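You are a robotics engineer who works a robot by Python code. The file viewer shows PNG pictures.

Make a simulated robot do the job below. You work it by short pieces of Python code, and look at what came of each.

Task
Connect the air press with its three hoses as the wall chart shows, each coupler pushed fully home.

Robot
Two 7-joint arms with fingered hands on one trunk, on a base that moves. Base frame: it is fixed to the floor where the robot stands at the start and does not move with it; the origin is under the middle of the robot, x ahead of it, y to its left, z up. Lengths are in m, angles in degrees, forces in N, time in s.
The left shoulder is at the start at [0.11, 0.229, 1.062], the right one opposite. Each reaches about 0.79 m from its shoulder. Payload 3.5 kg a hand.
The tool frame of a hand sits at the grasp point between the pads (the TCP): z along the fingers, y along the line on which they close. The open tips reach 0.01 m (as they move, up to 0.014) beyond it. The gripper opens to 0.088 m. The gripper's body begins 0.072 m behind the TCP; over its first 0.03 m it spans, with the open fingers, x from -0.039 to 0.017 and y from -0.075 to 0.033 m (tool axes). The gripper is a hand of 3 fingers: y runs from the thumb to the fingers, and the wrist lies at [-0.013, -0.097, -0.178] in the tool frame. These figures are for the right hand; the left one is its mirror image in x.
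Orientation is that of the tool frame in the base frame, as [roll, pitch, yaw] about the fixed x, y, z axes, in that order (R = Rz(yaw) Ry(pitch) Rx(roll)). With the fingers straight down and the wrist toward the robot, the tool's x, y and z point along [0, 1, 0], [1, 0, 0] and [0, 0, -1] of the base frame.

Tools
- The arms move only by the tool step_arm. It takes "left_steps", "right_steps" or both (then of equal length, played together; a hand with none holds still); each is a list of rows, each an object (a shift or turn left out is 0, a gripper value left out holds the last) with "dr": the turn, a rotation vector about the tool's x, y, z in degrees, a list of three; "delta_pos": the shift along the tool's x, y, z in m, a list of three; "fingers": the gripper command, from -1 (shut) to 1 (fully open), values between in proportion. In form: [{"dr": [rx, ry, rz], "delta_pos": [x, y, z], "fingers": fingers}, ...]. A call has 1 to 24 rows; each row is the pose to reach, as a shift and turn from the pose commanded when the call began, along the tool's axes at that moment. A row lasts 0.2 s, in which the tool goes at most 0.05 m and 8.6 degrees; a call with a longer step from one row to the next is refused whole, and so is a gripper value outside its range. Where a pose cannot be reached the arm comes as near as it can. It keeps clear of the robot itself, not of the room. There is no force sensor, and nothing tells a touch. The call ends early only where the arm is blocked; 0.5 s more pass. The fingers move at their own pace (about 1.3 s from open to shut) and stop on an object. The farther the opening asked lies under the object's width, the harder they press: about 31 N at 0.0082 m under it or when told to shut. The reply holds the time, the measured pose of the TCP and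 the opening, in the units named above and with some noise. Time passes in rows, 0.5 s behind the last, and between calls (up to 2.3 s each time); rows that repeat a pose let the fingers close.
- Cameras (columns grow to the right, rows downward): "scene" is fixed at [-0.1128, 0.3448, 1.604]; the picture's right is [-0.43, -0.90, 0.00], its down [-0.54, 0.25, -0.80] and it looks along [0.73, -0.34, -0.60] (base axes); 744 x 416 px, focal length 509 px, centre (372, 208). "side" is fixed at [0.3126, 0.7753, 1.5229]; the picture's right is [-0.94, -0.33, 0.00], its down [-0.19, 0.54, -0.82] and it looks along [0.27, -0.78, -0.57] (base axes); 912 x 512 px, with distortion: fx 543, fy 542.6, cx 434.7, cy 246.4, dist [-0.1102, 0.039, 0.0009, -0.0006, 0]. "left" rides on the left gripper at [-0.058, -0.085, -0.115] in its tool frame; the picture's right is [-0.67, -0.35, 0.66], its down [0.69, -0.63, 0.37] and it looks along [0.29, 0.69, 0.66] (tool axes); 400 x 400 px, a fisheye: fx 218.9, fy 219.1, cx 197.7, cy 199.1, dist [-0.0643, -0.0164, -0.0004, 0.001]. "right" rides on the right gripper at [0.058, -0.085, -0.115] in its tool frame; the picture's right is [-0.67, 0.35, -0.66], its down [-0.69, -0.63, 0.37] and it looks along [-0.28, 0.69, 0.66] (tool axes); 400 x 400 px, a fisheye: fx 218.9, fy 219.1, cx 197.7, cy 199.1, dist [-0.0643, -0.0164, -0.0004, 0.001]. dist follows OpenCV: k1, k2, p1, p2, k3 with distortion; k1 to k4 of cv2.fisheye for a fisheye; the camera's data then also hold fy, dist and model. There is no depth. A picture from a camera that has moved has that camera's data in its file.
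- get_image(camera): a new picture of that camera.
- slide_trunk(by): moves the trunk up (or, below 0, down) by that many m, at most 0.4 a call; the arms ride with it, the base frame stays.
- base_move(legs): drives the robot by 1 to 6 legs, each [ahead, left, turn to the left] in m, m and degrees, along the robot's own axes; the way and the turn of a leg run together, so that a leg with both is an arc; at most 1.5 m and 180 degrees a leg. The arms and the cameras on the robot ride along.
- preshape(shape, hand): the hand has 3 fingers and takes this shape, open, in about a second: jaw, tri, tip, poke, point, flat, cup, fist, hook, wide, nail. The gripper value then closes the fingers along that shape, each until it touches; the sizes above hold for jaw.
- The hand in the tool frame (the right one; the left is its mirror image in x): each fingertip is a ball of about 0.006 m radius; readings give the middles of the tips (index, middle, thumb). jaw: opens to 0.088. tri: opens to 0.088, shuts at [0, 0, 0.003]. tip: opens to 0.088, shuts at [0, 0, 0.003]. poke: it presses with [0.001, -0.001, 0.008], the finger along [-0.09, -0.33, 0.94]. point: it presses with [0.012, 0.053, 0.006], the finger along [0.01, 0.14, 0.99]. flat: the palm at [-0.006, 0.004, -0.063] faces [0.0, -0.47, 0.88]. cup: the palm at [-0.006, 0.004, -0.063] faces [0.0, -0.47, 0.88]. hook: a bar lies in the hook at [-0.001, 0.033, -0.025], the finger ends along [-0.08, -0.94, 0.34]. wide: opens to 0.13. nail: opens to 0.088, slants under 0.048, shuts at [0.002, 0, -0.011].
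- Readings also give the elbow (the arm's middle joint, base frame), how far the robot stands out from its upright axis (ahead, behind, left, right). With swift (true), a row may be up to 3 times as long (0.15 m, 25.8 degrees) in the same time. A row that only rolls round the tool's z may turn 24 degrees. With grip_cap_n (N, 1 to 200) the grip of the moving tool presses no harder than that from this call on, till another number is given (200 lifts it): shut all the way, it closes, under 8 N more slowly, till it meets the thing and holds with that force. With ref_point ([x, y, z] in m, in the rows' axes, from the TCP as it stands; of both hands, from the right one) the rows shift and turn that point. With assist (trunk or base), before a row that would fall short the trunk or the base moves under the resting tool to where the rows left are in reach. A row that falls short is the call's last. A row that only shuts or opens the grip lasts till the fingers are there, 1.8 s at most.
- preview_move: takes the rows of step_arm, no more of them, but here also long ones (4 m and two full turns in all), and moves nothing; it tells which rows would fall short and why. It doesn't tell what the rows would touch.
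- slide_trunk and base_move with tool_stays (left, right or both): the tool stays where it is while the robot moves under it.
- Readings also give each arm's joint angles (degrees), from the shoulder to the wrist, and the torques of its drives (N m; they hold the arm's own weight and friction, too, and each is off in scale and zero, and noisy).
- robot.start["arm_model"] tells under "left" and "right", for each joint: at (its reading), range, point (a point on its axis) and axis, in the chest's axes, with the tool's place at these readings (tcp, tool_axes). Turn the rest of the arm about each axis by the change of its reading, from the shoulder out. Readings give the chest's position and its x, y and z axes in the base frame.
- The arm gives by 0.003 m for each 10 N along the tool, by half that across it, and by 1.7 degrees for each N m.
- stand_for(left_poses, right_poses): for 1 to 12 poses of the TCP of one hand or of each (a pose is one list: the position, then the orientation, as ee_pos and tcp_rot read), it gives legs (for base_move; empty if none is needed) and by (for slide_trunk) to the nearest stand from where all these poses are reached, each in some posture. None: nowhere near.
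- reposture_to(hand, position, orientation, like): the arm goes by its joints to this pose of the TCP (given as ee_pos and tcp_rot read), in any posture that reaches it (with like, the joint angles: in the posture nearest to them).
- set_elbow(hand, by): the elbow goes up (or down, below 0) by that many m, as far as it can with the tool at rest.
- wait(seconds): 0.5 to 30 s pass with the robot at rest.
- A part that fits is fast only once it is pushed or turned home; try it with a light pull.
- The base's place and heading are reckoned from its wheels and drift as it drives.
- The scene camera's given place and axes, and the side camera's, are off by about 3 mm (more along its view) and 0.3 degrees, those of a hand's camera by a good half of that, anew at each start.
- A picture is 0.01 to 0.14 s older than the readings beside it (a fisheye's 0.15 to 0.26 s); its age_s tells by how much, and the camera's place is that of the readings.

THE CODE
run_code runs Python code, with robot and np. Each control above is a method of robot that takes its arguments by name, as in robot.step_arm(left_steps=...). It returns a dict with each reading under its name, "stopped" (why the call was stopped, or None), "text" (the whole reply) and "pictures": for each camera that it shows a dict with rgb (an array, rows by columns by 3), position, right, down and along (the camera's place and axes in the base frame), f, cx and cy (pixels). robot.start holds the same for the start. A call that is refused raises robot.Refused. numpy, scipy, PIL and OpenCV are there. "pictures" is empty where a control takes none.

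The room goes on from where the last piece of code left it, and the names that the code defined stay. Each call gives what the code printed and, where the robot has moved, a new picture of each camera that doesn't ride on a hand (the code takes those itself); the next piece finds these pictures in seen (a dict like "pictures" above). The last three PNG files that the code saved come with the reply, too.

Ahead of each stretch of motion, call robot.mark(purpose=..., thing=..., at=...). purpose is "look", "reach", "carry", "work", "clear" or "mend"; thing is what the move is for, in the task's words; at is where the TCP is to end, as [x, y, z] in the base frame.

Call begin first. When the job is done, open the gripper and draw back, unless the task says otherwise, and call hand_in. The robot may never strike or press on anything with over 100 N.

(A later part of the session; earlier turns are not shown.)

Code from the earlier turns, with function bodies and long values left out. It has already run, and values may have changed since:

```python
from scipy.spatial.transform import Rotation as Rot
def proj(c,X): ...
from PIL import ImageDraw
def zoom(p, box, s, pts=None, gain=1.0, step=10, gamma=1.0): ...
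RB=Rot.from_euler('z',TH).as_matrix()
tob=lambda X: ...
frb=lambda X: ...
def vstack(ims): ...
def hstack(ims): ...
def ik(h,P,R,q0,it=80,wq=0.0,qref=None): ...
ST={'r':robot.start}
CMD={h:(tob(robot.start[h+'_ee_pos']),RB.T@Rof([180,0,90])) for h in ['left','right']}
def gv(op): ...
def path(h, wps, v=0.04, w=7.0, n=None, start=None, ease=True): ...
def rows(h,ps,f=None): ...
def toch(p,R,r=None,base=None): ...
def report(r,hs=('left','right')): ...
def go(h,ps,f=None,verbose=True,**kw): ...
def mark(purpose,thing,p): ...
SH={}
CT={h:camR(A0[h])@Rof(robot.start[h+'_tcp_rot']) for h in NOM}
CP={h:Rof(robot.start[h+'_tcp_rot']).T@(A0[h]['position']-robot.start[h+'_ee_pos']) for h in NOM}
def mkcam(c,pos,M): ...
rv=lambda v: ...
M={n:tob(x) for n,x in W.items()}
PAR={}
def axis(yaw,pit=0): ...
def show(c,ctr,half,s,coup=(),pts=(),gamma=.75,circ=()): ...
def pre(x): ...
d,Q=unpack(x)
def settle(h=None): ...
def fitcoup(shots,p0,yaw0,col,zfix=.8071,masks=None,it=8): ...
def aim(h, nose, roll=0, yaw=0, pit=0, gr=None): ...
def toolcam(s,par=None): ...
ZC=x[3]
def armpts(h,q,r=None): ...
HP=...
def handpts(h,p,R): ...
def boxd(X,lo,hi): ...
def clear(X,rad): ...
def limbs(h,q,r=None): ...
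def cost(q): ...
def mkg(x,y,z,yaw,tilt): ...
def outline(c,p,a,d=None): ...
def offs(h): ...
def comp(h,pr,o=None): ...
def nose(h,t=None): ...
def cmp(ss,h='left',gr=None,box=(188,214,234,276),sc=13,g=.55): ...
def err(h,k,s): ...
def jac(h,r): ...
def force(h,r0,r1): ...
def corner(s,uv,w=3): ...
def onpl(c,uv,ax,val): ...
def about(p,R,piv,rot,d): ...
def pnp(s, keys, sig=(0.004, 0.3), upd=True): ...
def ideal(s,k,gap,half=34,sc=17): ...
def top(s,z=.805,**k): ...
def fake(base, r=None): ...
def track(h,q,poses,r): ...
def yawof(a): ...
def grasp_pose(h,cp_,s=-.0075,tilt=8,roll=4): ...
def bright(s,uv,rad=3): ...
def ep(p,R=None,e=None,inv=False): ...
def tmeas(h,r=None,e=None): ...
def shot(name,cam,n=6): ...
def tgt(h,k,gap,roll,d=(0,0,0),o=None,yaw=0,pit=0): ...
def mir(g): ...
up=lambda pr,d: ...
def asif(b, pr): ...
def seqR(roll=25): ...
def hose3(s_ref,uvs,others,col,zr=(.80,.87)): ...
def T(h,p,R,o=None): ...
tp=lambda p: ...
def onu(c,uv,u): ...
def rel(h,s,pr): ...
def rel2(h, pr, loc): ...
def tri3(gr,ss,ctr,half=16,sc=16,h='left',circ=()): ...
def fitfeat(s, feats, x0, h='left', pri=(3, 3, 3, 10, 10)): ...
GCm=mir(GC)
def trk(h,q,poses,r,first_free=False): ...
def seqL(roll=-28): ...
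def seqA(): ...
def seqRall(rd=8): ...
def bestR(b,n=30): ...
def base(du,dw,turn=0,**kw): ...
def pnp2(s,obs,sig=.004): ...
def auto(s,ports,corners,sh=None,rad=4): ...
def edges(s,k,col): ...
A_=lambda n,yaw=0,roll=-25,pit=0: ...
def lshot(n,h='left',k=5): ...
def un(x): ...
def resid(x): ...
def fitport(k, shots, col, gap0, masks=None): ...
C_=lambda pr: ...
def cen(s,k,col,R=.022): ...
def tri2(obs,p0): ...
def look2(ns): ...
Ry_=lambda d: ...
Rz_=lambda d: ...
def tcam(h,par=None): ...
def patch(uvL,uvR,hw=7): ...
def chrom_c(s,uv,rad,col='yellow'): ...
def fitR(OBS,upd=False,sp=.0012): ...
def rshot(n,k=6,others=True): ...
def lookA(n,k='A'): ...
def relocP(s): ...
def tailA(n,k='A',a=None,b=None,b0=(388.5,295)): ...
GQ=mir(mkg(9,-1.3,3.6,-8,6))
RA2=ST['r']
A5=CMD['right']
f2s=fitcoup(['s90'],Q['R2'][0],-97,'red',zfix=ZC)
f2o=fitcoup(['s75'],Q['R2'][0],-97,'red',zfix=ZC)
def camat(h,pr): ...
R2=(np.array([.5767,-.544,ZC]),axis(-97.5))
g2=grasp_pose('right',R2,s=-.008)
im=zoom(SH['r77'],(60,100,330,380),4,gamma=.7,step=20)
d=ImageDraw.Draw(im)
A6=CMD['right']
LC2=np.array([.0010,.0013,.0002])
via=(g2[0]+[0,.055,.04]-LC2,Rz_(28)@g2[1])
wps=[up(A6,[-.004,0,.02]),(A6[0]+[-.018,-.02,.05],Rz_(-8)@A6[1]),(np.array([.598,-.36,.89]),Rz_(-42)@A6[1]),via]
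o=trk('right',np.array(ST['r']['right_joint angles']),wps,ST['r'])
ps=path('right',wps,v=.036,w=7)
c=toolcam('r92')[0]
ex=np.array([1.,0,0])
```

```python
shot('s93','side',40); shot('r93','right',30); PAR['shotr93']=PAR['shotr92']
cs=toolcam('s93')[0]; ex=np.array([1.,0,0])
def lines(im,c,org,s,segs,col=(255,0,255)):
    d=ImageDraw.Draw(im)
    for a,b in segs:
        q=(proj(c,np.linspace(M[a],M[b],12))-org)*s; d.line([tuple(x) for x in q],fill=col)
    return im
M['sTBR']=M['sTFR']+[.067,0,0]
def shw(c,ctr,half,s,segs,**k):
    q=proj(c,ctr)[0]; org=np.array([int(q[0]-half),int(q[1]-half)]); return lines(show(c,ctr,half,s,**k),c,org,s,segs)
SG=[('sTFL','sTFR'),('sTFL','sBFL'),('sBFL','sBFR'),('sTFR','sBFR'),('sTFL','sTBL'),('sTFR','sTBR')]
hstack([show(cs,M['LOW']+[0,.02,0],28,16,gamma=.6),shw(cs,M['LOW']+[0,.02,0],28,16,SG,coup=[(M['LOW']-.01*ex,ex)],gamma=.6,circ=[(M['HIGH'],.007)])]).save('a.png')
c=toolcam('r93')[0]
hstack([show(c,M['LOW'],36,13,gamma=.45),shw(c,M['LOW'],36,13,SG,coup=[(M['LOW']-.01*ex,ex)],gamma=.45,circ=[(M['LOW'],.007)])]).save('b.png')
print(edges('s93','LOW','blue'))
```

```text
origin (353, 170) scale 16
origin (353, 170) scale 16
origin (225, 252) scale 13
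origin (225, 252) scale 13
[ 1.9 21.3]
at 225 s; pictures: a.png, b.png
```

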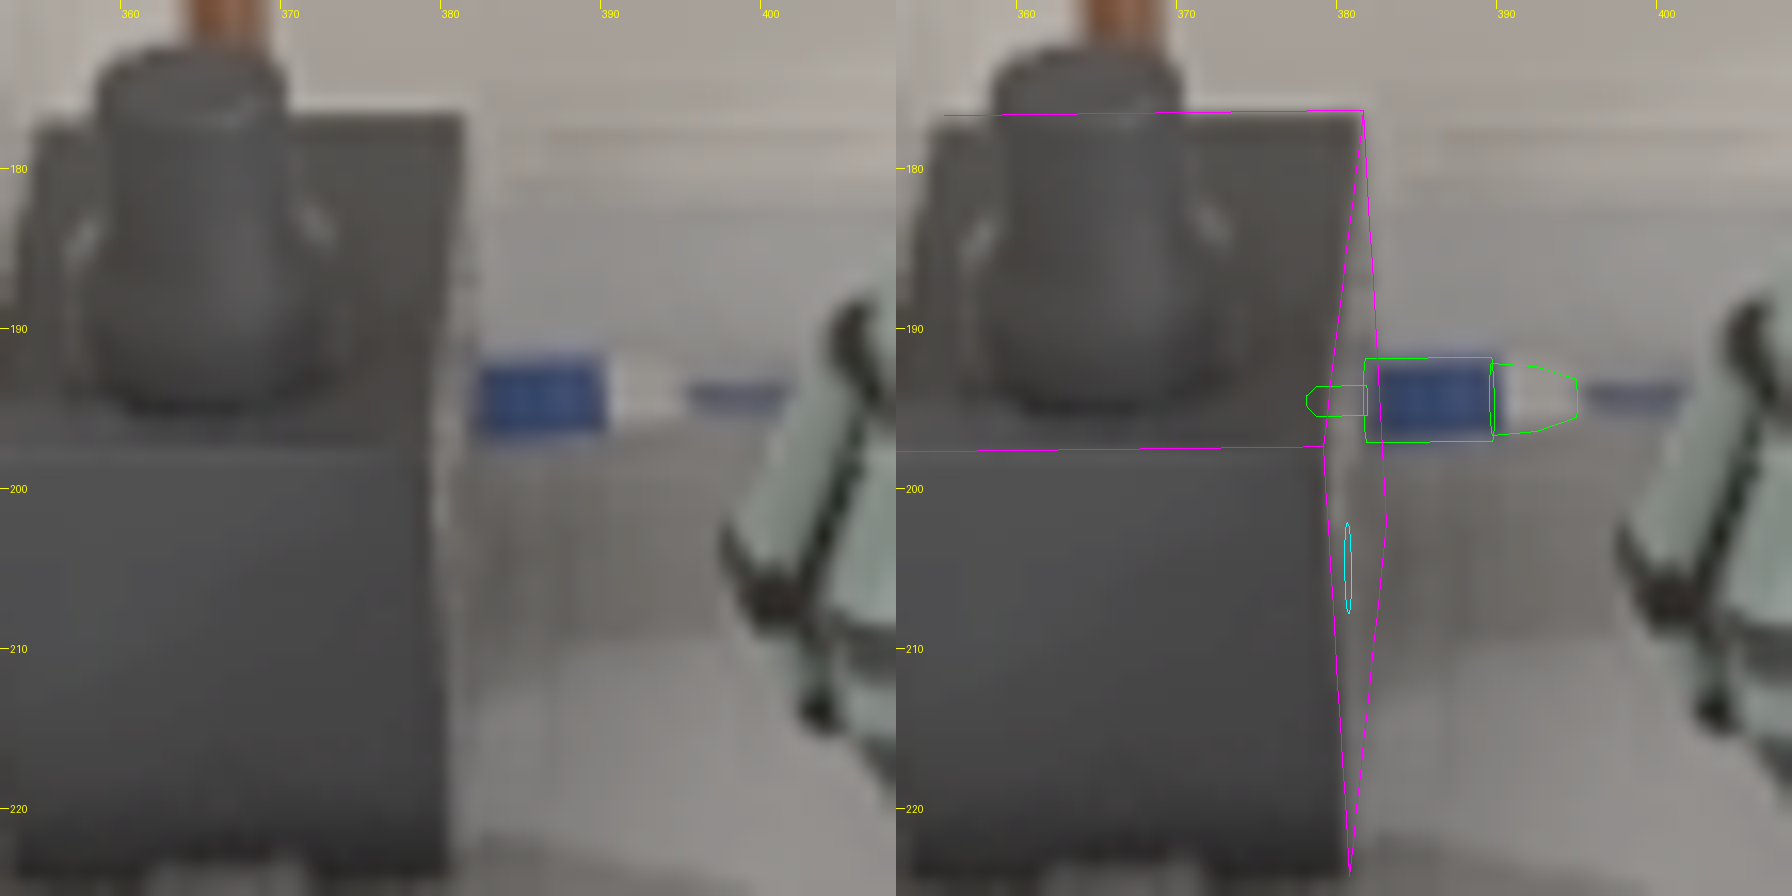

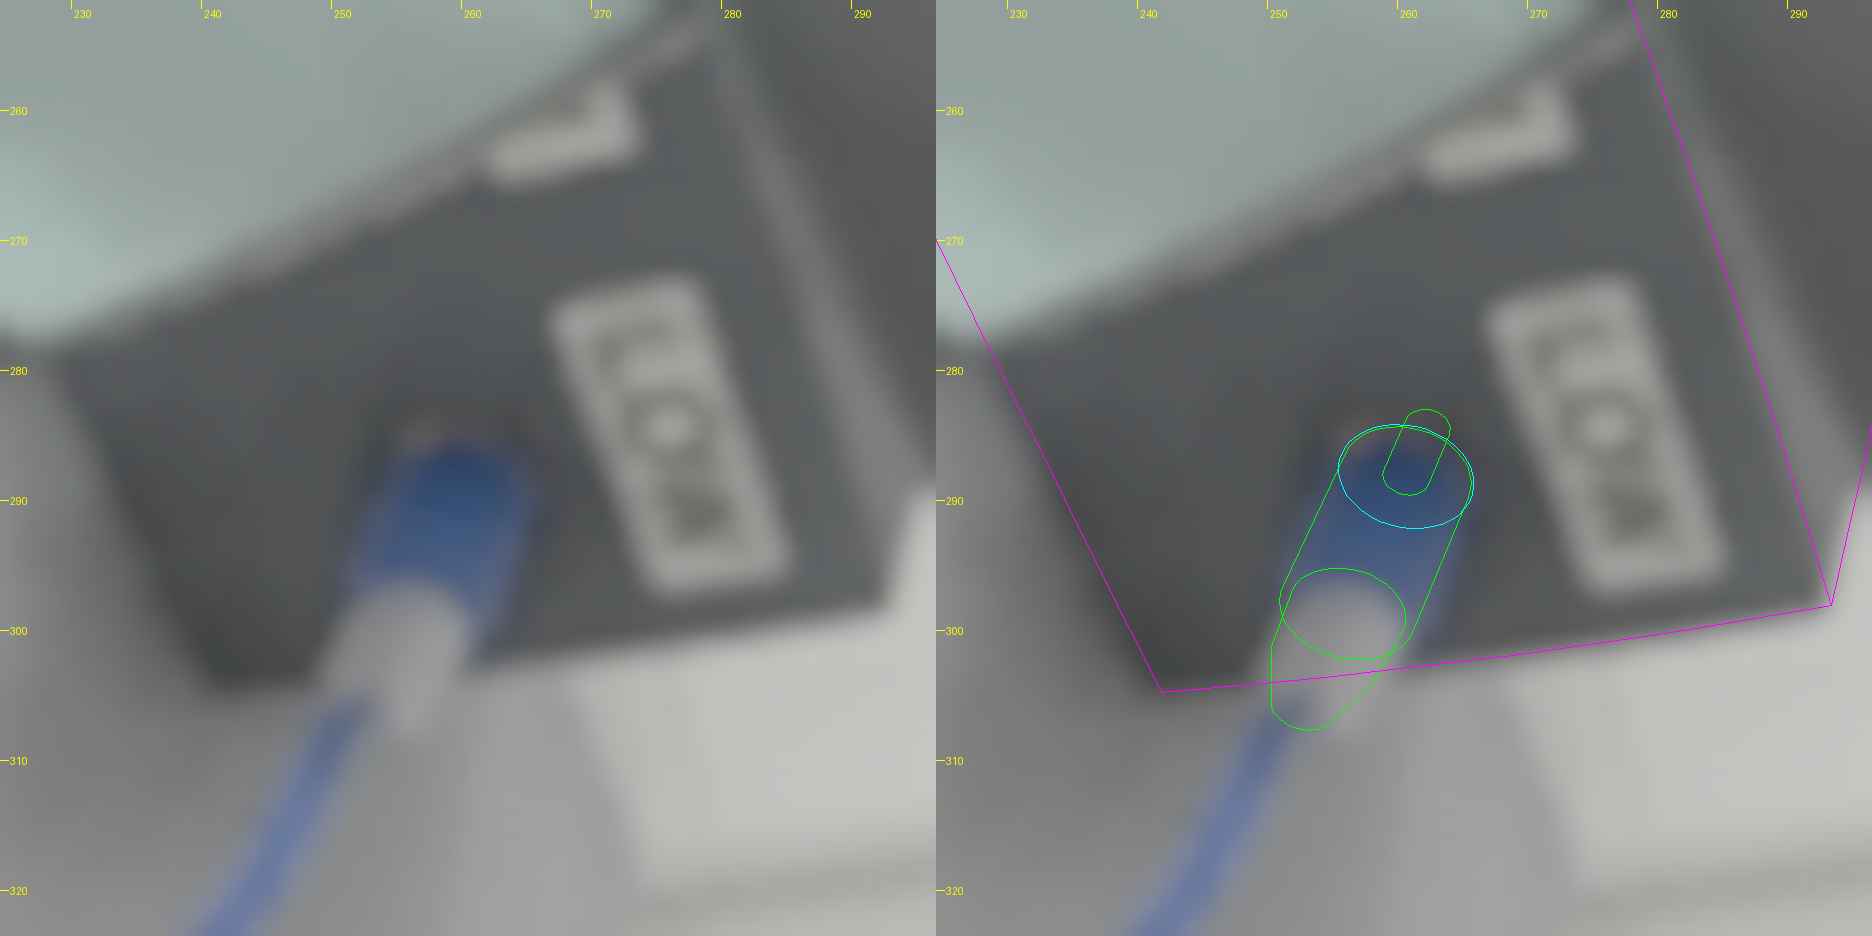

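```python
for s in SH:
    if s[0]=='s' and s[1:].isdigit() and 18<=int(s[1:])<=60:
        r_=SH[s]['r']
        try: e=edges(s,'LOW','blue')
        except Exception: e=None
        try: e2=edges(s,'P','blue')
        except Exception: e2=None
        print(s,r_['t'],tob(r_['left_ee_pos']).round(4),r_['left_opening'],e,e2)
```

```text
s18 46.3 [0.5348 0.0766 0.8105] 0.0102 [-8.  -5.9] [ 1.3 20.6]
s19 47.8 [0.5464 0.078  0.8555] 0.0078 [-8.   8.4] [ 1.2 20.6]
s20 56.1 [ 0.5997 -0.5984  0.8646] 0.0058 [-8.  -5.5] [ 1.3 20.6]
s21 58.0 [ 0.638  -0.6004  0.8457] 0.0058 [-8.   8.1] [ 1.4 20.7]
s27 70.1 [ 0.6528 -0.5978  0.8453] 0.0066 [-8.   8.4] [ 1.5 20.6]
s30 76.8 [ 0.644  -0.5999  0.8405] 0.0073 [-8.  9.] [ 1.4 20.7]
s33 89.1 [ 0.6707 -0.0541  0.853 ] 0.0206 [ 2.1 21.5] [ 1.4 20.6]
s37 97.0 [ 0.6344 -0.1575  0.8455] 0.0035 [ 2.  21.6] [-3.6 29.9]
s38 99.0 [ 0.6466 -0.1551  0.8438] 0.0036 [ 2.  21.5] [-8.  27.9]
s39 100.4 [ 0.6486 -0.1542  0.8436] 0.0041 [ 2.1 21.5] [-5.9 29.9]
s40 105.7 [ 0.6546 -0.1545  0.8407] 0.0057 [ 2.  21.6] [-8.  29.9]
s41 108.3 [ 0.6432 -0.1553  0.8393] 0.0073 [ 2.1 21.5] [-8.  29.9]
s42 110.0 [ 0.6487 -0.1541  0.8398] 0.0063 [ 2.  21.6] [-8.  23.9]
s43 113.2 [ 0.6414 -0.155   0.8375] 0.0187 [ 2.  21.5] [-8.  -5.2]
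s44 115.9 [ 0.6519 -0.1554  0.8399] 0.0068 [ 2.  21.5] [-8.  29.9]
s45 118.9 [ 0.6478 -0.1534  0.843 ] 0.0216 [ 2.  21.5] [-3.8 15.7]
s46 121.5 [ 0.6551 -0.1524  0.8411] 0.0096 [ 2.1 21.5] [-8.  29.9]
s47 123.0 [ 0.6572 -0.1535  0.8396] 0.01 [ 2.1 21.5] [-8.  29.9]
s48 124.6 [ 0.6576 -0.1524  0.8394] 0.0103 [ 2.  21.5] [-8.  29.9]
s49 125.9 [ 0.6574 -0.1493  0.8386] 0.0111 [ 2.  21.5] [-8.  24.6]
s50 127.8 [ 0.6515 -0.1521  0.8389] 0.0081 [ 2.  21.6] [-8.  29.9]
s51 129.6 [ 0.6387 -0.1529  0.8405] 0.0082 [ 2.  21.5] [-5.5 10.6]
s52 132.0 [ 0.6414 -0.1533  0.8363] 0.0082 [ 2.  21.5] [-5.8 10.5]
s53 133.9 [ 0.6539 -0.1523  0.8359] 0.0061 [ 2.  21.6] [-8.  29.9]
s54 136.4 [ 0.6466 -0.1547  0.8449] 0.0201 [ 2.  21.5] [-3.4 28.8]
s55 139.4 [ 0.6556 -0.1534  0.8414] 0.0031 [ 2.  21.5] [ 6.9 15.8]
s56 142.0 [ 0.6503 -0.1541  0.8416] 0.0033 [ 2.1 21.6] [-8. 26.]
s57 144.8 [ 0.6393 -0.1501  0.873 ] 0.0247 [ 2.  21.6] [-8.  -2.4]
s58 153.8 [ 0.6416 -0.0296  0.8622] 0.024 [ 2.  21.5] [ 1.2 20.5]
at 225 s; pictures: none, as the robot has not moved
```

```python
ims=[]
for s in ['l26','l27','l28','l29','l30','l31','l32']:
    r_=SH[s]['r']; print(s,r_['t'],tob(r_['left_ee_pos']).round(4),r_['left_opening'],r_['left_fingertips'],(SH[s]['cmd']['left'][0]).round(4), np.round(PAR.get('shot'+s,np.zeros(6))[:3]*1000,1))
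    c=toolcam(s)[0]; ims.append(show(c,M['LOW']-[.008,0,0],34,7,[(M['LOW']-.01*ex,ex)],gamma=.5,pts=[M[k] for k in('HIGH','lH1','lH2','lH3','lH4','lL1','lL2','lL3','lL4')]))
vstack([hstack(ims[:4]),hstack(ims[4:])]).save('a.png')
hstack([zoom(SH[s],(374,180,406,210),14,gamma=.6) for s in('s27','s30','s33','s93')]).save('b.png')
```

```text
l26 68.6 [ 0.6482 -0.5973  0.8446] 0.0065 [[-0.0049, 0.0082, 0.0031], [0.0087, 0.0091, 0.0027], [-0.0056, -0.0059, 0.0011]] [ 0.6592 -0.5963  0.8407] [ 0.3 -1.  -0.1]
origin (169, 221) scale 7
l27 70.1 [ 0.6528 -0.5978  0.8453] 0.0066 [[-0.0058, 0.0087, 0.0033], [0.0078, 0.0085, 0.0029], [-0.0078, -0.0048, 0.0004]] [ 0.6662 -0.5953  0.8392] [-0.8  0.4  0.8]
origin (173, 217) scale 7
l28 72.0 [ 0.6387 -0.5974  0.8445] 0.0069 [[-0.0029, 0.0048, 0.0022], [0.0091, 0.0081, 0.0017], [-0.0004, -0.0051, 0.0011]] [ 0.6422 -0.5998  0.8404] [-0.4 -1.1  0.7]
origin (162, 230) scale 7
l29 73.9 [ 0.6486 -0.5988  0.8416] 0.0196 [[-0.0051, 0.0143, 0.0025], [0.009, 0.0158, 0.0025], [-0.0002, -0.0157, 0.0017]] [ 0.6512 -0.5998  0.8396] [-1.9 -0.3  0.6]
origin (166, 223) scale 7
l30 76.8 [ 0.644  -0.5999  0.8405] 0.0073 [[-0.0008, 0.0076, 0.0034], [0.0089, 0.0095, 0.0028], [0.0019, -0.0107, 0.0024]] [ 0.6442 -0.601   0.8388] [0.2 0.2 0.6]
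origin (163, 225) scale 7
l31 79.3 [ 0.6147 -0.5971  0.8269] 0.0219 [[-0.0049, 0.0166, 0.0022], [0.0094, 0.0163, 0.0027], [0.0008, -0.0183, 0.0029]] [ 0.6183 -0.5962  0.824 ] [0. 0. 0.]
origin (127, 245) scale 7
l32 82.4 [ 0.5298 -0.5988  0.8196] 0.0028 [[-0.0054, 0.0078, 0.0038], [0.0103, 0.0067, 0.0025], [0.0009, -0.0083, 0.0013]] [ 0.5333 -0.6     0.818 ] [0. 0. 0.]
origin (86, 292) scale 7
at 225 s; pictures: a.png, b.png
```

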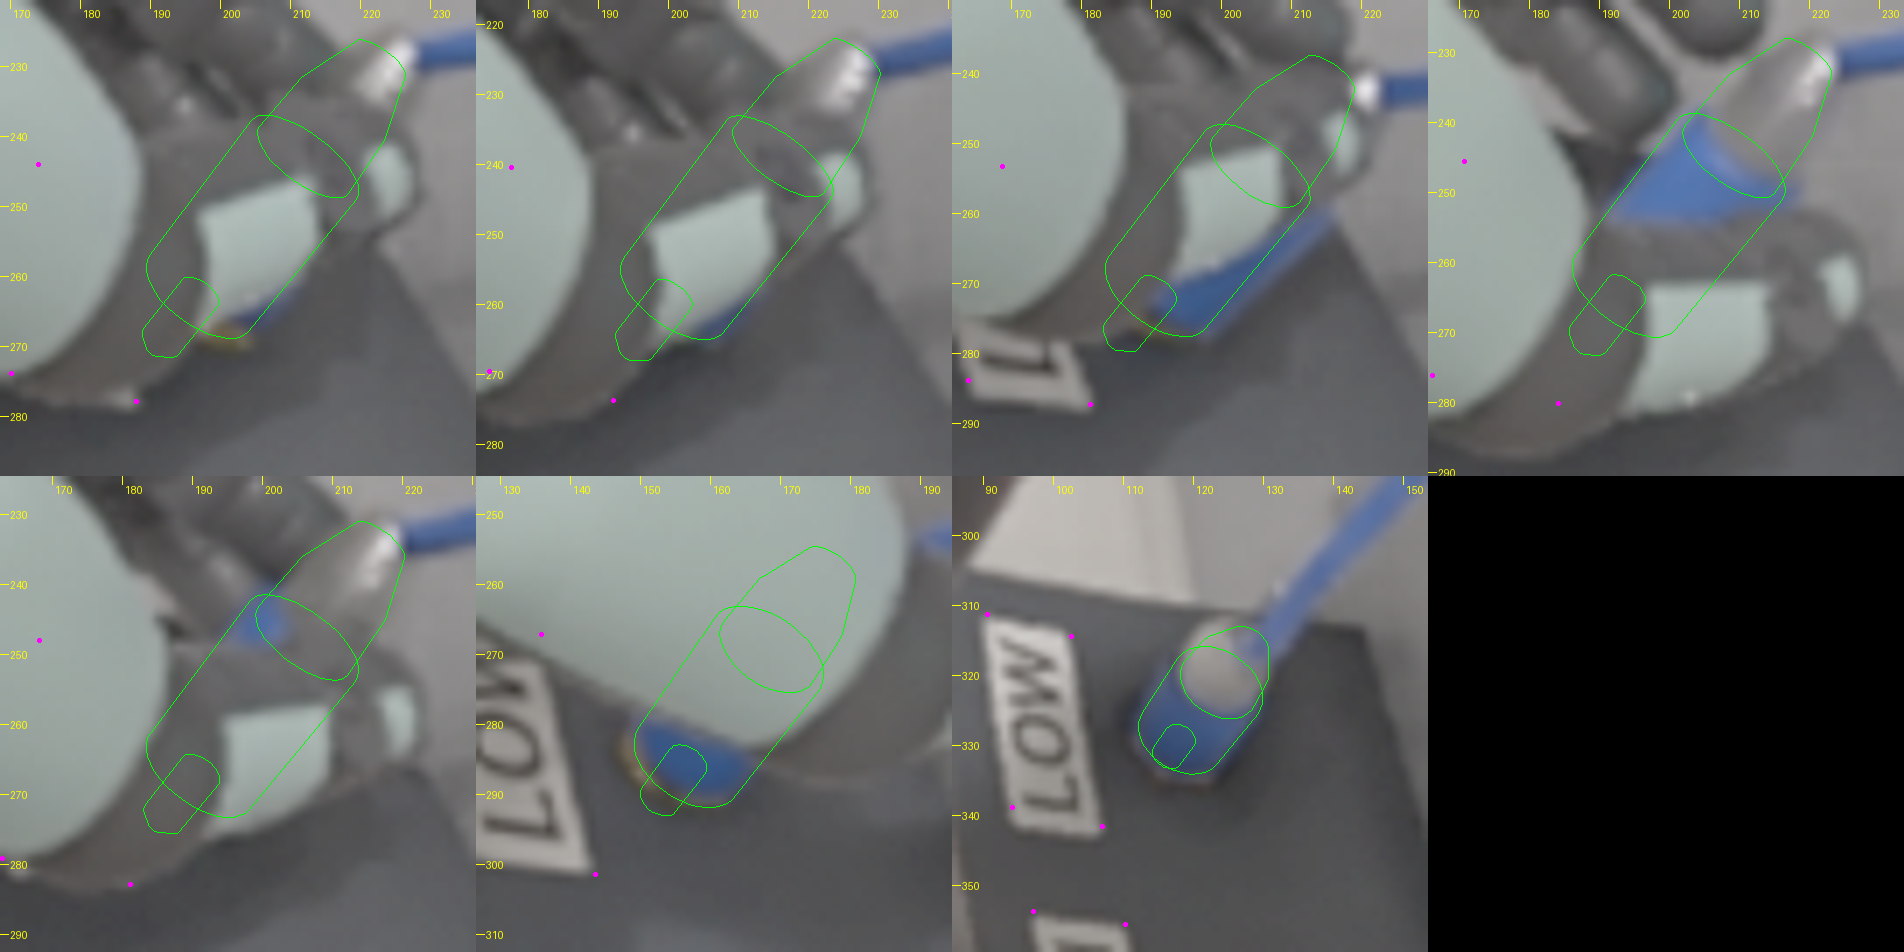

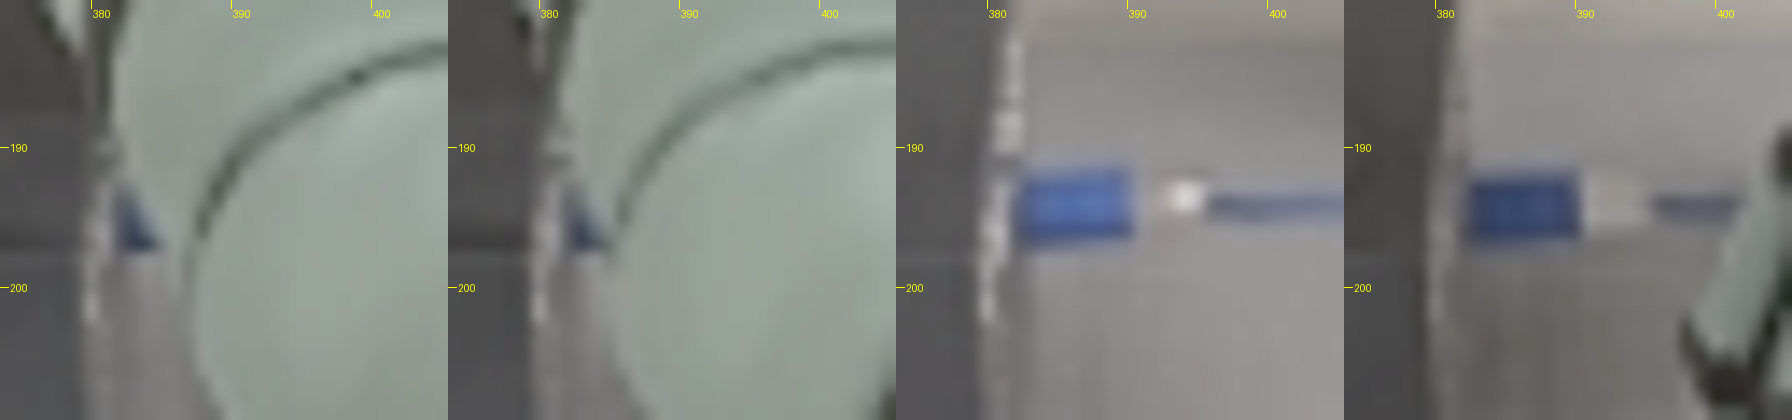

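```python
q0=np.array(ST['r']['right_joint angles']); r=ST['r']; res=[]
for roll in (-10,-20,-30,-40,-50):
    for tilt in (6,15,25):
        G=mir(mkg(9,-1.3,2.6+9*np.tan(np.radians(tilt)),-8,tilt))
        tg=aim('right',M['LOW']+[.0085,0,0],roll,gr=G); zt=tg[1][:,2]
        wps=[(tg[0]-.03*zt-[.005,0,0],tg[1]),tg,up(tg,[.012,0,0])]
        o=trk('right',q0,wps,r); X,rad=limbs('right',o['Q'][-1],r)
        print(roll,tilt,'margin',round(o['margin'],1),'clear',round(o['clear'],3),'err',round(o['err'],4),'step',round(o['step'],1),o['Q'][-1].round(0),clear(X,rad)[:7].round(3))
```

```text
-10 6 margin 0.0 clear 0.062 err 0.1379 step 42.8 [  73.   60.   29.   22.   72. -139.  -89.] [ 0.036 -0.007  0.02   0.063  0.089  0.07   0.08 ]
-10 15 margin 6.0 clear 0.066 err 0.0928 step 50.7 [  72.   54.   43.   29.   68. -140.  -90.] [ 0.027 -0.009  0.018  0.06   0.07   0.083  0.096]
-10 25 margin 0.0 clear 0.057 err 0.0798 step 36.9 [  72.   59.   39.   22.   71. -131. -104.] [ 0.025 -0.01   0.016  0.056  0.079  0.065  0.076]
-20 6 margin 2.1 clear 0.085 err 0.0988 step 37.9 [  76.   58.   21.   24.   69. -134.  -90.] [ 0.052 -0.001  0.023  0.068  0.059  0.09   0.103]
-20 15 margin 0.0 clear 0.083 err 0.0715 step 34.9 [  76.   58.   24.   22.   68. -128.  -99.] [ 0.045 -0.005  0.02   0.064  0.053  0.088  0.098]
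-20 25 margin 0.9 clear 0.082 err 0.0419 step 28.6 [  87.   61.   11.    3.   70. -110. -119.] [0.028 0.    0.024 0.057 0.046 0.087 0.094]
-30 6 margin 1.5 clear 0.067 err 0.0686 step 31.5 [  91.   57.    3.    3.   57. -112. -104.] [0.049 0.001 0.023 0.054 0.031 0.072 0.123]
-30 15 margin 0.0 clear 0.065 err 0.0376 step 24.6 [  80.   58.   -1.   22.   79. -119.  -99.] [0.022 0.002 0.024 0.042 0.025 0.073 0.111]
-30 25 margin 9.0 clear 0.065 err 0.0148 step 29.1 [  78.   63.  -23.   24.  103. -108. -108.] [ 0.001 -0.002  0.019  0.032  0.022  0.071  0.104]
-40 6 margin 4.2 clear 0.049 err 0.0405 step 23.0 [  92.   54.  -16.    6.   67. -107. -101.] [ 0.017 -0.001  0.018  0.025  0.004  0.054  0.096]
-40 15 margin 9.0 clear 0.046 err 0.0125 step 29.9 [  82.   60.  -29.   24.   92. -107.  -99.] [ 0.    -0.008  0.012  0.018  0.002  0.053  0.09 ]
-40 25 margin 31.1 clear 0.053 err 0.0 step 14.7 [  76.   67.  -37.   33.  104.  -97. -106.] [-0.004 -0.013  0.005  0.02   0.009  0.058  0.092]
-50 6 margin 8.6 clear 0.025 err 0.0166 step 27.1 [  85.   57.  -38.   22.   84. -107.  -90.] [ 0.003 -0.01   0.004  0.008 -0.016  0.037  0.079]
-50 15 margin 29.4 clear 0.03 err 0.0 step 14.3 [ 81.  62. -44.  31.  94. -99. -95.] [-0.009 -0.018 -0.003  0.007 -0.013  0.035  0.078]
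-50 25 margin 40.1 clear 0.046 err 0.0 step 12.4 [ 71.  70. -39.  48.  96. -93. -98.] [-0.01  -0.019 -0.006  0.02   0.007  0.051  0.092]
at 225 s; pictures: none, as the robot has not moved
```

```python
def P6(pr): return [float(x) for x in np.r_[frb(pr[0]),Rot.from_matrix(RB@pr[1]).as_euler('xyz',degrees=True)]]
def lowseq(roll,tilt,yaw=-8):
    G=mir(mkg(9,-1.3,2.6+9*np.tan(np.radians(tilt)),yaw,tilt)); tg=aim('right',M['LOW']+[.0085,0,0],roll,gr=G); zt=tg[1][:,2]
    return [(tg[0]-.03*zt-[.005,0,0],tg[1]),tg,up(tg,[.010,0,0])]
def rest(rd=4):
    return [up(g2,[0,0,.04]),g2,up(g2,[0,0,.04]),aim('right',np.array([.58,-.2,.98]),4,-35,gr=GCm),aim('right',M['DOWN']+[-.04,0,.01],rd,gr=GCm),aim('right',M['DOWN']+[.018,0,0],rd,gr=GQ)]
print(robot.stand_for(right_poses=[P6(p) for p in lowseq(-25,10)[1:]+rest()[1:2]+rest()[-1:]])['text'])
for du,dw,hd in [(0,-.1,17.2),(0,-.14,17.2),(.02,-.12,17.2),(0,-.14,25),(0,-.18,25),(.02,-.16,28)]:
    rf=fake((.063+du,.05+dw,hd),r)
    qq,e=ik('right',*toch(*CMD['right'],rf),q0)
    for roll,tilt in((-20,10),(-30,10),(-30,15)):
        L_=lowseq(roll,tilt); o=trk('right',qq,L_,rf); X,rad=limbs('right',o['Q'][1],rf); o2=trk('right',o['Q'][-1],[L_[0]]+rest(),rf)
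        print((du,dw,hd),roll,tilt,'LOW m',round(o['margin'],1),'cl',round(o['clear'],3),'err',round(o['err'],4),o['Q'][-1].round(0),clear(X,rad)[:7].round(3),'| rest m',round(o2['margin'],1),'cl',round(o2['clear'],3),'err',round(o2['err'],4),'st',round(o2['step']),o2['Q'][-1].round(0))
```

```text
legs: [[0.075, -0.15, 0.0], [0.0, 0.0, 30.0]]
by: 0.0
(0, -0.1, 17.2) -20 10 LOW m 12.7 cl 0.041 err 0.004 [  89.   56.  -43.   15.  124. -121.  -87.] [ 0.01   0.006  0.017  0.019 -0.005  0.049  0.087] | rest m 19.2 cl 0.067 err 0.0 st 24 [118.   4. -41.  35. 122. -96. -18.]
(0, -0.1, 17.2) -30 10 LOW m 34.9 cl 0.04 err 0.0 [  82.   62.  -44.   37.  119. -116.  -76.] [ 0.007 -0.003  0.017  0.014 -0.006  0.048  0.083] | rest m 19.1 cl 0.067 err 0.0 st 18 [118.   4. -42.  35. 123. -96. -19.]
(0, -0.1, 17.2) -30 15 LOW m 37.7 cl 0.045 err 0.0 [  77.   66.  -41.   46.  119. -111.  -78.] [ 0.007 -0.004  0.02   0.02   0.004  0.055  0.091] | rest m 19.1 cl 0.067 err 0.0 st 18 [118.   4. -42.  35. 123. -96. -19.]
(0, -0.14, 17.2) -20 10 LOW m 27.7 cl 0.04 err 0.0 [  81.   62.  -43.   39.  130. -119.  -72.] [ 0.01   0.006  0.017  0.018 -0.005  0.048  0.087] | rest m 17.0 cl 0.071 err 0.0102 st 20 [124.  -5. -36.  19. 118. -94. -25.]
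(0, -0.14, 17.2) -30 10 LOW m 32.8 cl 0.04 err 0.0 [  79.   64.  -45.   51.  122. -115.  -66.] [ 0.007 -0.003  0.017  0.014 -0.006  0.048  0.083] | rest m 17.0 cl 0.071 err 0.0102 st 20 [124.  -5. -36.  19. 118. -94. -25.]
(0, -0.14, 17.2) -30 15 LOW m 32.4 cl 0.045 err 0.0 [  75.   68.  -43.   58.  120. -110.  -69.] [ 0.007 -0.004  0.02   0.02   0.004  0.055  0.091] | rest m 17.0 cl 0.075 err 0.0102 st 20 [124.  -5. -36.  19. 118. -94. -25.]
(0.02, -0.12, 17.2) -20 10 LOW m 26.2 cl 0.04 err 0.0 [  77.   66.  -40.   43.  132. -120.  -72.] [ 0.01   0.006  0.017  0.018 -0.005  0.048  0.087] | rest m 13.9 cl 0.067 err 0.0 st 16 [117.   3. -41.  40. 120. -95. -14.]
(0.02, -0.12, 17.2) -30 10 LOW m 31.5 cl 0.04 err 0.0 [  75.   68.  -42.   55.  123. -116.  -66.] [ 0.007 -0.003  0.017  0.014 -0.006  0.048  0.083] | rest m 13.9 cl 0.067 err 0.0 st 16 [117.   3. -41.  40. 120. -95. -14.]
(0.02, -0.12, 17.2) -30 15 LOW m 31.1 cl 0.045 err 0.0 [  71.   71.  -40.   61.  122. -110.  -70.] [ 0.007 -0.004  0.02   0.02   0.004  0.055  0.091] | rest m 13.9 cl 0.067 err 0.0 st 16 [117.   3. -41.  40. 120. -95. -14.]
(0, -0.14, 25) -20 10 LOW m 23.5 cl 0.04 err 0.0 [  66.   76.  -35.   50.  135. -117.  -70.] [ 0.01   0.006  0.017  0.018 -0.005  0.048  0.087] | rest m 0.0 cl 0.071 err 0.3858 st 22 [-56. 147.  99.  86. 115. -44.   3.]
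(0, -0.14, 25) -30 10 LOW m 26.5 cl 0.04 err 0.0 [  63.   76.  -32.   60.  124. -116.  -63.] [ 0.007 -0.003  0.017  0.014 -0.006  0.048  0.083] | rest m 0.0 cl 0.071 err 0.3858 st 20 [-56. 147.  99.  86. 115. -44.   3.]
(0, -0.14, 25) -30 15 LOW m 26.2 cl 0.045 err 0.0 [  59.   79.  -31.   66.  123. -109.  -68.] [ 0.007 -0.004  0.02   0.02   0.004  0.055  0.091] | rest m 0.0 cl 0.078 err 0.3858 st 20 [-56. 147.  99.  86. 115. -44.   3.]
(0, -0.18, 25) -20 10 LOW m 24.0 cl 0.04 err 0.0 [  63.   77.  -34.   61.  135. -114.  -62.] [ 0.01   0.006  0.017  0.018 -0.005  0.048  0.087] | rest m 10.1 cl 0.059 err 0.0 st 26 [122.  -2. -32.  19. 112. -94. -22.]
(0, -0.18, 25) -30 10 LOW m 23.9 cl 0.04 err 0.0 [  63.   77.  -34.   68.  125. -114.  -56.] [ 0.007 -0.003  0.017  0.014 -0.006  0.048  0.083] | rest m 10.1 cl 0.059 err 0.0 st 26 [122.  -2. -32.  19. 112. -94. -22.]
(0, -0.18, 25) -30 15 LOW m 23.6 cl 0.045 err 0.0 [  59.   79.  -32.   73.  123. -107.  -61.] [ 0.007 -0.004  0.02   0.02   0.004  0.055  0.091] | rest m 10.1 cl 0.059 err 0.0 st 26 [122.  -2. -32.  19. 112. -94. -22.]
(0.02, -0.16, 28) -20 10 LOW m 15.3 cl 0.04 err 0.0 [ 66.  92. -56.  67. 146. -99. -75.] [ 0.01   0.006  0.017  0.019 -0.005  0.048  0.087] | rest m 4.9 cl 0.067 err 0.0 st 25 [109.  12. -38.  54. 113. -97.  -2.]
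(0.02, -0.16, 28) -30 10 LOW m 14.3 cl 0.04 err 0.0 [  60.   91.  -45.   74.  133. -100.  -65.] [ 0.007 -0.003  0.017  0.014 -0.006  0.048  0.083] | rest m 5.3 cl 0.067 err 0.0 st 23 [109.  12. -37.  54. 113. -98.  -2.]
(0.02, -0.16, 28) -30 15 LOW m 12.9 cl 0.045 err 0.0 [ 58.  95. -46.  79. 131. -92. -71.] [ 0.007 -0.004  0.02   0.02   0.004  0.055  0.091] | rest m 5.1 cl 0.067 err 0.0 st 22 [109.  12. -37.  54. 113. -97.  -2.]
at 225 s; pictures: scene, side
```

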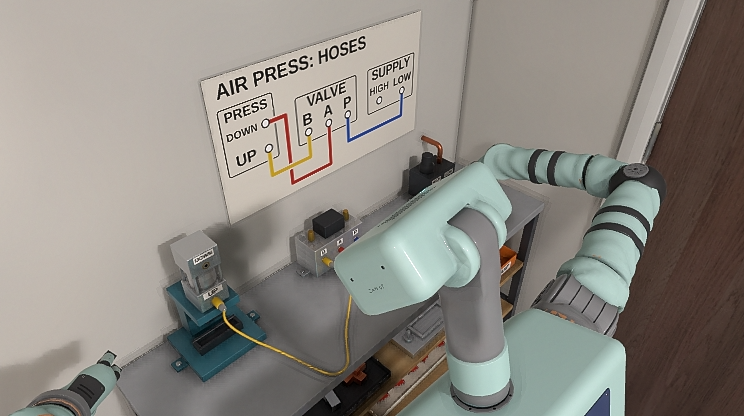

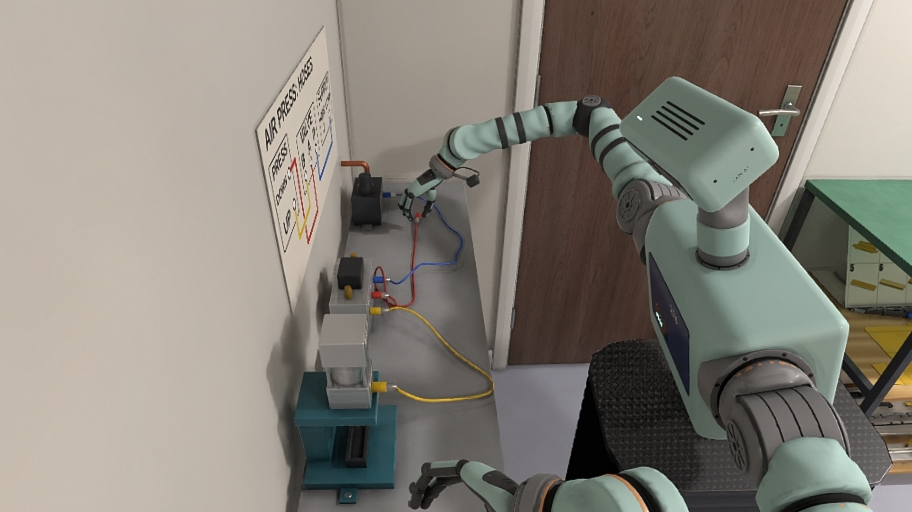

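```python
s='r93'; c=toolcam(s)[0]
ob={'sBFR':(np.array([241.8,305.3]),.5),'cHIGH':(bright(s,proj(c,M['cHIGH'])[0],3),.6)}
M['lLc']=np.mean([M['lL%d'%i] for i in(1,2,3,4)],0); ob['lLc']=(np.array([276.6,285.6]),.4); ob['sTFR']=(np.array([293.2,299.0]),.6)
print({k:(proj(c,M[k])[0]-o).round(1) for k,(o,g) in ob.items()})
R2f=fitcoup(['r93'],R2[0],-97.5,'red',zfix=ZC); print((R2f[0]-R2[0])*1000)
def rest(rd=4):
    return [up(g2,[0,0,.04]),g2,up(g2,[0,0,.04]),aim('right',np.array([.58,-.2,.98]),rd/2,-35,gr=GCm),aim('right',M['DOWN']+[-.04,0,.01],rd,gr=GCm),aim('right',M['DOWN']+[.018,0,0],rd,gr=GQ)]
for du,dw,hd in [(0,-.09,17.2),(0,-.11,17.2)]:
    rf=fake((.063+du,.05+dw,hd),r)
    for roll,tilt in((-30,14),):
      for rd in(4,15,25,35):
        L_=lowseq(roll,tilt); o=trk('right',q0,L_,rf); X,rad=limbs('right',o['Q'][1],rf); o2=trk('right',o['Q'][-1],[L_[0]]+rest(rd),rf)
        print((du,dw,hd),roll,tilt,rd,'LOW m',round(o['margin'],1),'cl',round(o['clear'],3),'err',round(o['err'],4),o['Q'][-1].round(0),'| rest m',round(o2['margin'],1),'cl',round(o2['clear'],3),'err',round(o2['err'],4),'st',round(o2['step']),o2['Q'][-1].round(0),armpts('right',o2['Q'][-1],rf)[2][3].round(2))
print(HP)
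```

```text
{'sBFR': array([ 0.5, -0.1]), 'cHIGH': array([-0.7,  1.1]), 'lLc': array([0.7, 0.4]), 'sTFR': array([ 0.7, -0.4])}
fit [  0.5773  -0.5442 -97.1032] [0.     0.     0.2496]
[ 0.6295 -0.2325  0.    ]
(0, -0.09, 17.2) -30 14 4 LOW m 36.1 cl 0.044 err 0.0 [  79.   64.  -41.   41.  118. -113.  -80.] | rest m 20.3 cl 0.067 err 0.0 st 17 [116.   6. -41.  39. 123. -97. -17.] [ 0.45 -0.18  1.1 ]
(0, -0.09, 17.2) -30 14 15 LOW m 36.1 cl 0.044 err 0.0 [  79.   64.  -41.   41.  118. -113.  -80.] | rest m 18.8 cl 0.067 err 0.0 st 15 [108.  11. -39.  53. 121. -86. -19.] [ 0.46 -0.22  1.06]
(0, -0.09, 17.2) -30 14 25 LOW m 36.1 cl 0.044 err 0.0 [  79.   64.  -41.   41.  118. -113.  -80.] | rest m 17.4 cl 0.067 err 0.0 st 15 [101.  14. -38.  60. 120. -77. -23.] [ 0.47 -0.24  1.03]
(0, -0.09, 17.2) -30 14 35 LOW m 36.1 cl 0.044 err 0.0 [  79.   64.  -41.   41.  118. -113.  -80.] | rest m 15.9 cl 0.067 err 0.0 st 15 [ 95.  15. -36.  66. 121. -68. -30.] [ 0.46 -0.26  1.  ]
(0, -0.11, 17.2) -30 14 4 LOW m 36.8 cl 0.044 err 0.0 [  77.   66.  -41.   48.  119. -112.  -75.] | rest m 19.2 cl 0.067 err 0.0 st 21 [120.   1. -40.  30. 122. -96. -21.] [ 0.44 -0.17  1.11]
(0, -0.11, 17.2) -30 14 15 LOW m 36.8 cl 0.044 err 0.0 [  77.   66.  -41.   48.  119. -112.  -75.] | rest m 17.6 cl 0.067 err 0.0 st 15 [110.   7. -38.  47. 120. -86. -20.] [ 0.46 -0.22  1.07]
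(0, -0.11, 17.2) -30 14 25 LOW m 36.8 cl 0.044 err 0.0 [  77.   66.  -41.   48.  119. -112.  -75.] | rest m 16.1 cl 0.067 err 0.0 st 14 [103.  11. -37.  56. 119. -76. -24.] [ 0.46 -0.24  1.04]
(0, -0.11, 17.2) -30 14 35 LOW m 36.8 cl 0.044 err 0.0 [  77.   66.  -41.   48.  119. -112.  -75.] | rest m 14.8 cl 0.067 err 0.0 st 14 [ 96.  12. -36.  62. 120. -67. -31.] [ 0.46 -0.26  1.  ]
[[ 0.    -0.05   0.003]
 [ 0.     0.055  0.   ]
 [ 0.     0.06  -0.035]
 [ 0.     0.025 -0.075]
 [-0.013 -0.055 -0.122]
 [-0.013 -0.097 -0.178]
 [ 0.058 -0.085 -0.12 ]]
at 225 s; pictures: none, as the robot has not moved
```

```python
sh_=np.array([0,.09,0])
L_=lowseq(-30,14)
pr=robot.preview_move(right_steps=rows('right',[up(p,sh_) for p in L_+[L_[0]]+rest(20)])); print(pr['text'])
```

```text
every row is in reach
right fingertips at the last pose, as now bent (base frame): [[0.504, 0.427, 1.028], [0.518, 0.434, 1.03], [0.525, 0.401, 1.018]]
at 225 s; pictures: scene, side
```

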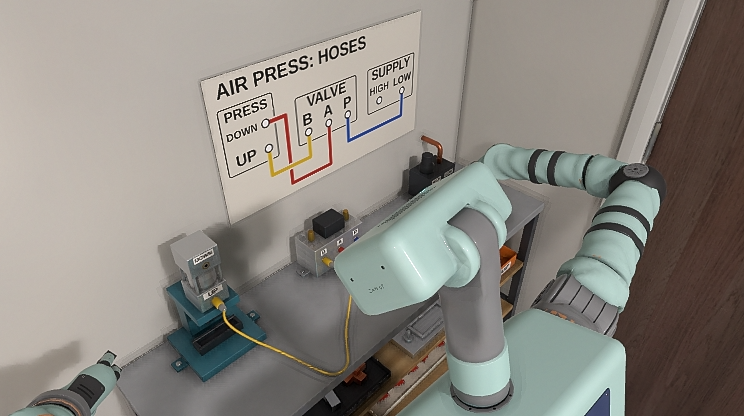

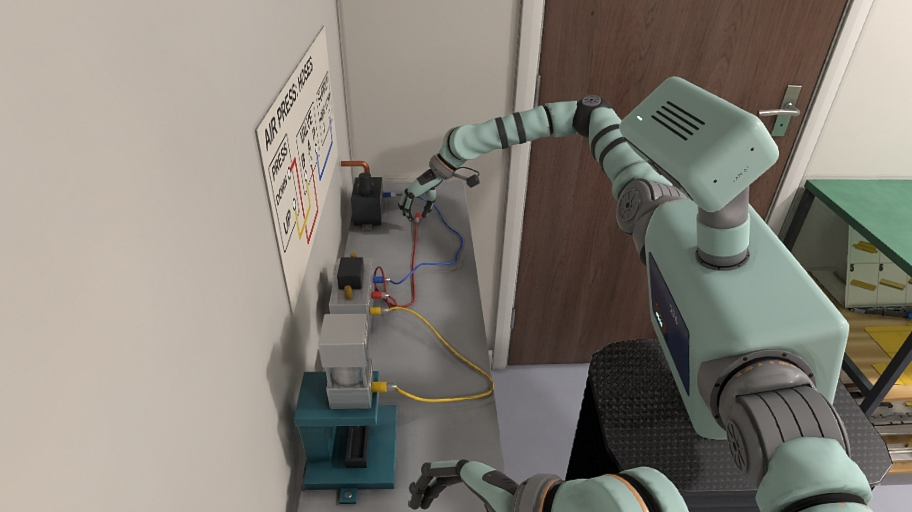

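```python
L_=lowseq(-30,14)
mark('mend','blue coupler at supply LOW (press home again)',L_[1][0])
r=base(0,-.09); report(r)
LR=LC2-offs('right')[0]
rshot('94',16)
c=toolcam('r94')[0]
R2g=fitcoup(['r94'],R2f[0],-97.1,'red',zfix=ZC); print((R2g[0]-R2f[0])*1000)
zoom(SH['r94'],(0,0,400,400),4,gamma=.65,step=20,pts=[proj(c,v)[0]-.5 for v in M.values()]+[proj(c,R2f[0])[0]-.5]).save('b.png')
```

```text
base None 226.5 [0.0719, -0.0115, 16.8] [ 0.0632 -0.0362  0.    ]
left t 226.5 tcp [0.56   0.2612 1.0031] err mm [0.5 0.5 1.9] rot err [ 0.2  0.3 -0.2] open 0.0479 
  q [1.5, 83.5, 41.1, 131.9, 105.2, -65.9, -15.2] elbow [0.214 0.494 1.009] tq [2.6, 7.94, 4.96, -1.05, -0.14, 0.51, -0.02] 
  tips [[-0.0055, 0.0316, 0.0029], [0.0101, 0.032, 0.0025], [0.0003, -0.0317, 0.0022]]
right t 226.5 tcp [ 0.5791 -0.5712  0.8523] err mm [-0.3 -1.6 -0.2] rot err [ 0.1  0.1 -0. ] open 0.0202 
  q [35.3, 103.8, -33.2, 92.9, 124.3, -39.4, -18.2] elbow [ 0.19  -0.578  1.091] tq [6.69, 13.39, 5.18, -1.22, -0.12, 0.3, 0.14] 
  tips [[0.0059, 0.0173, 0.004], [-0.0099, 0.0169, 0.0039], [0.0002, -0.0183, 0.0031]]
fit [  0.581   -0.5408 -96.7297] [0.     0.     0.2446]
[3.6617 3.4597 0.    ]
at 226 s; pictures: scene, side, b.png
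```

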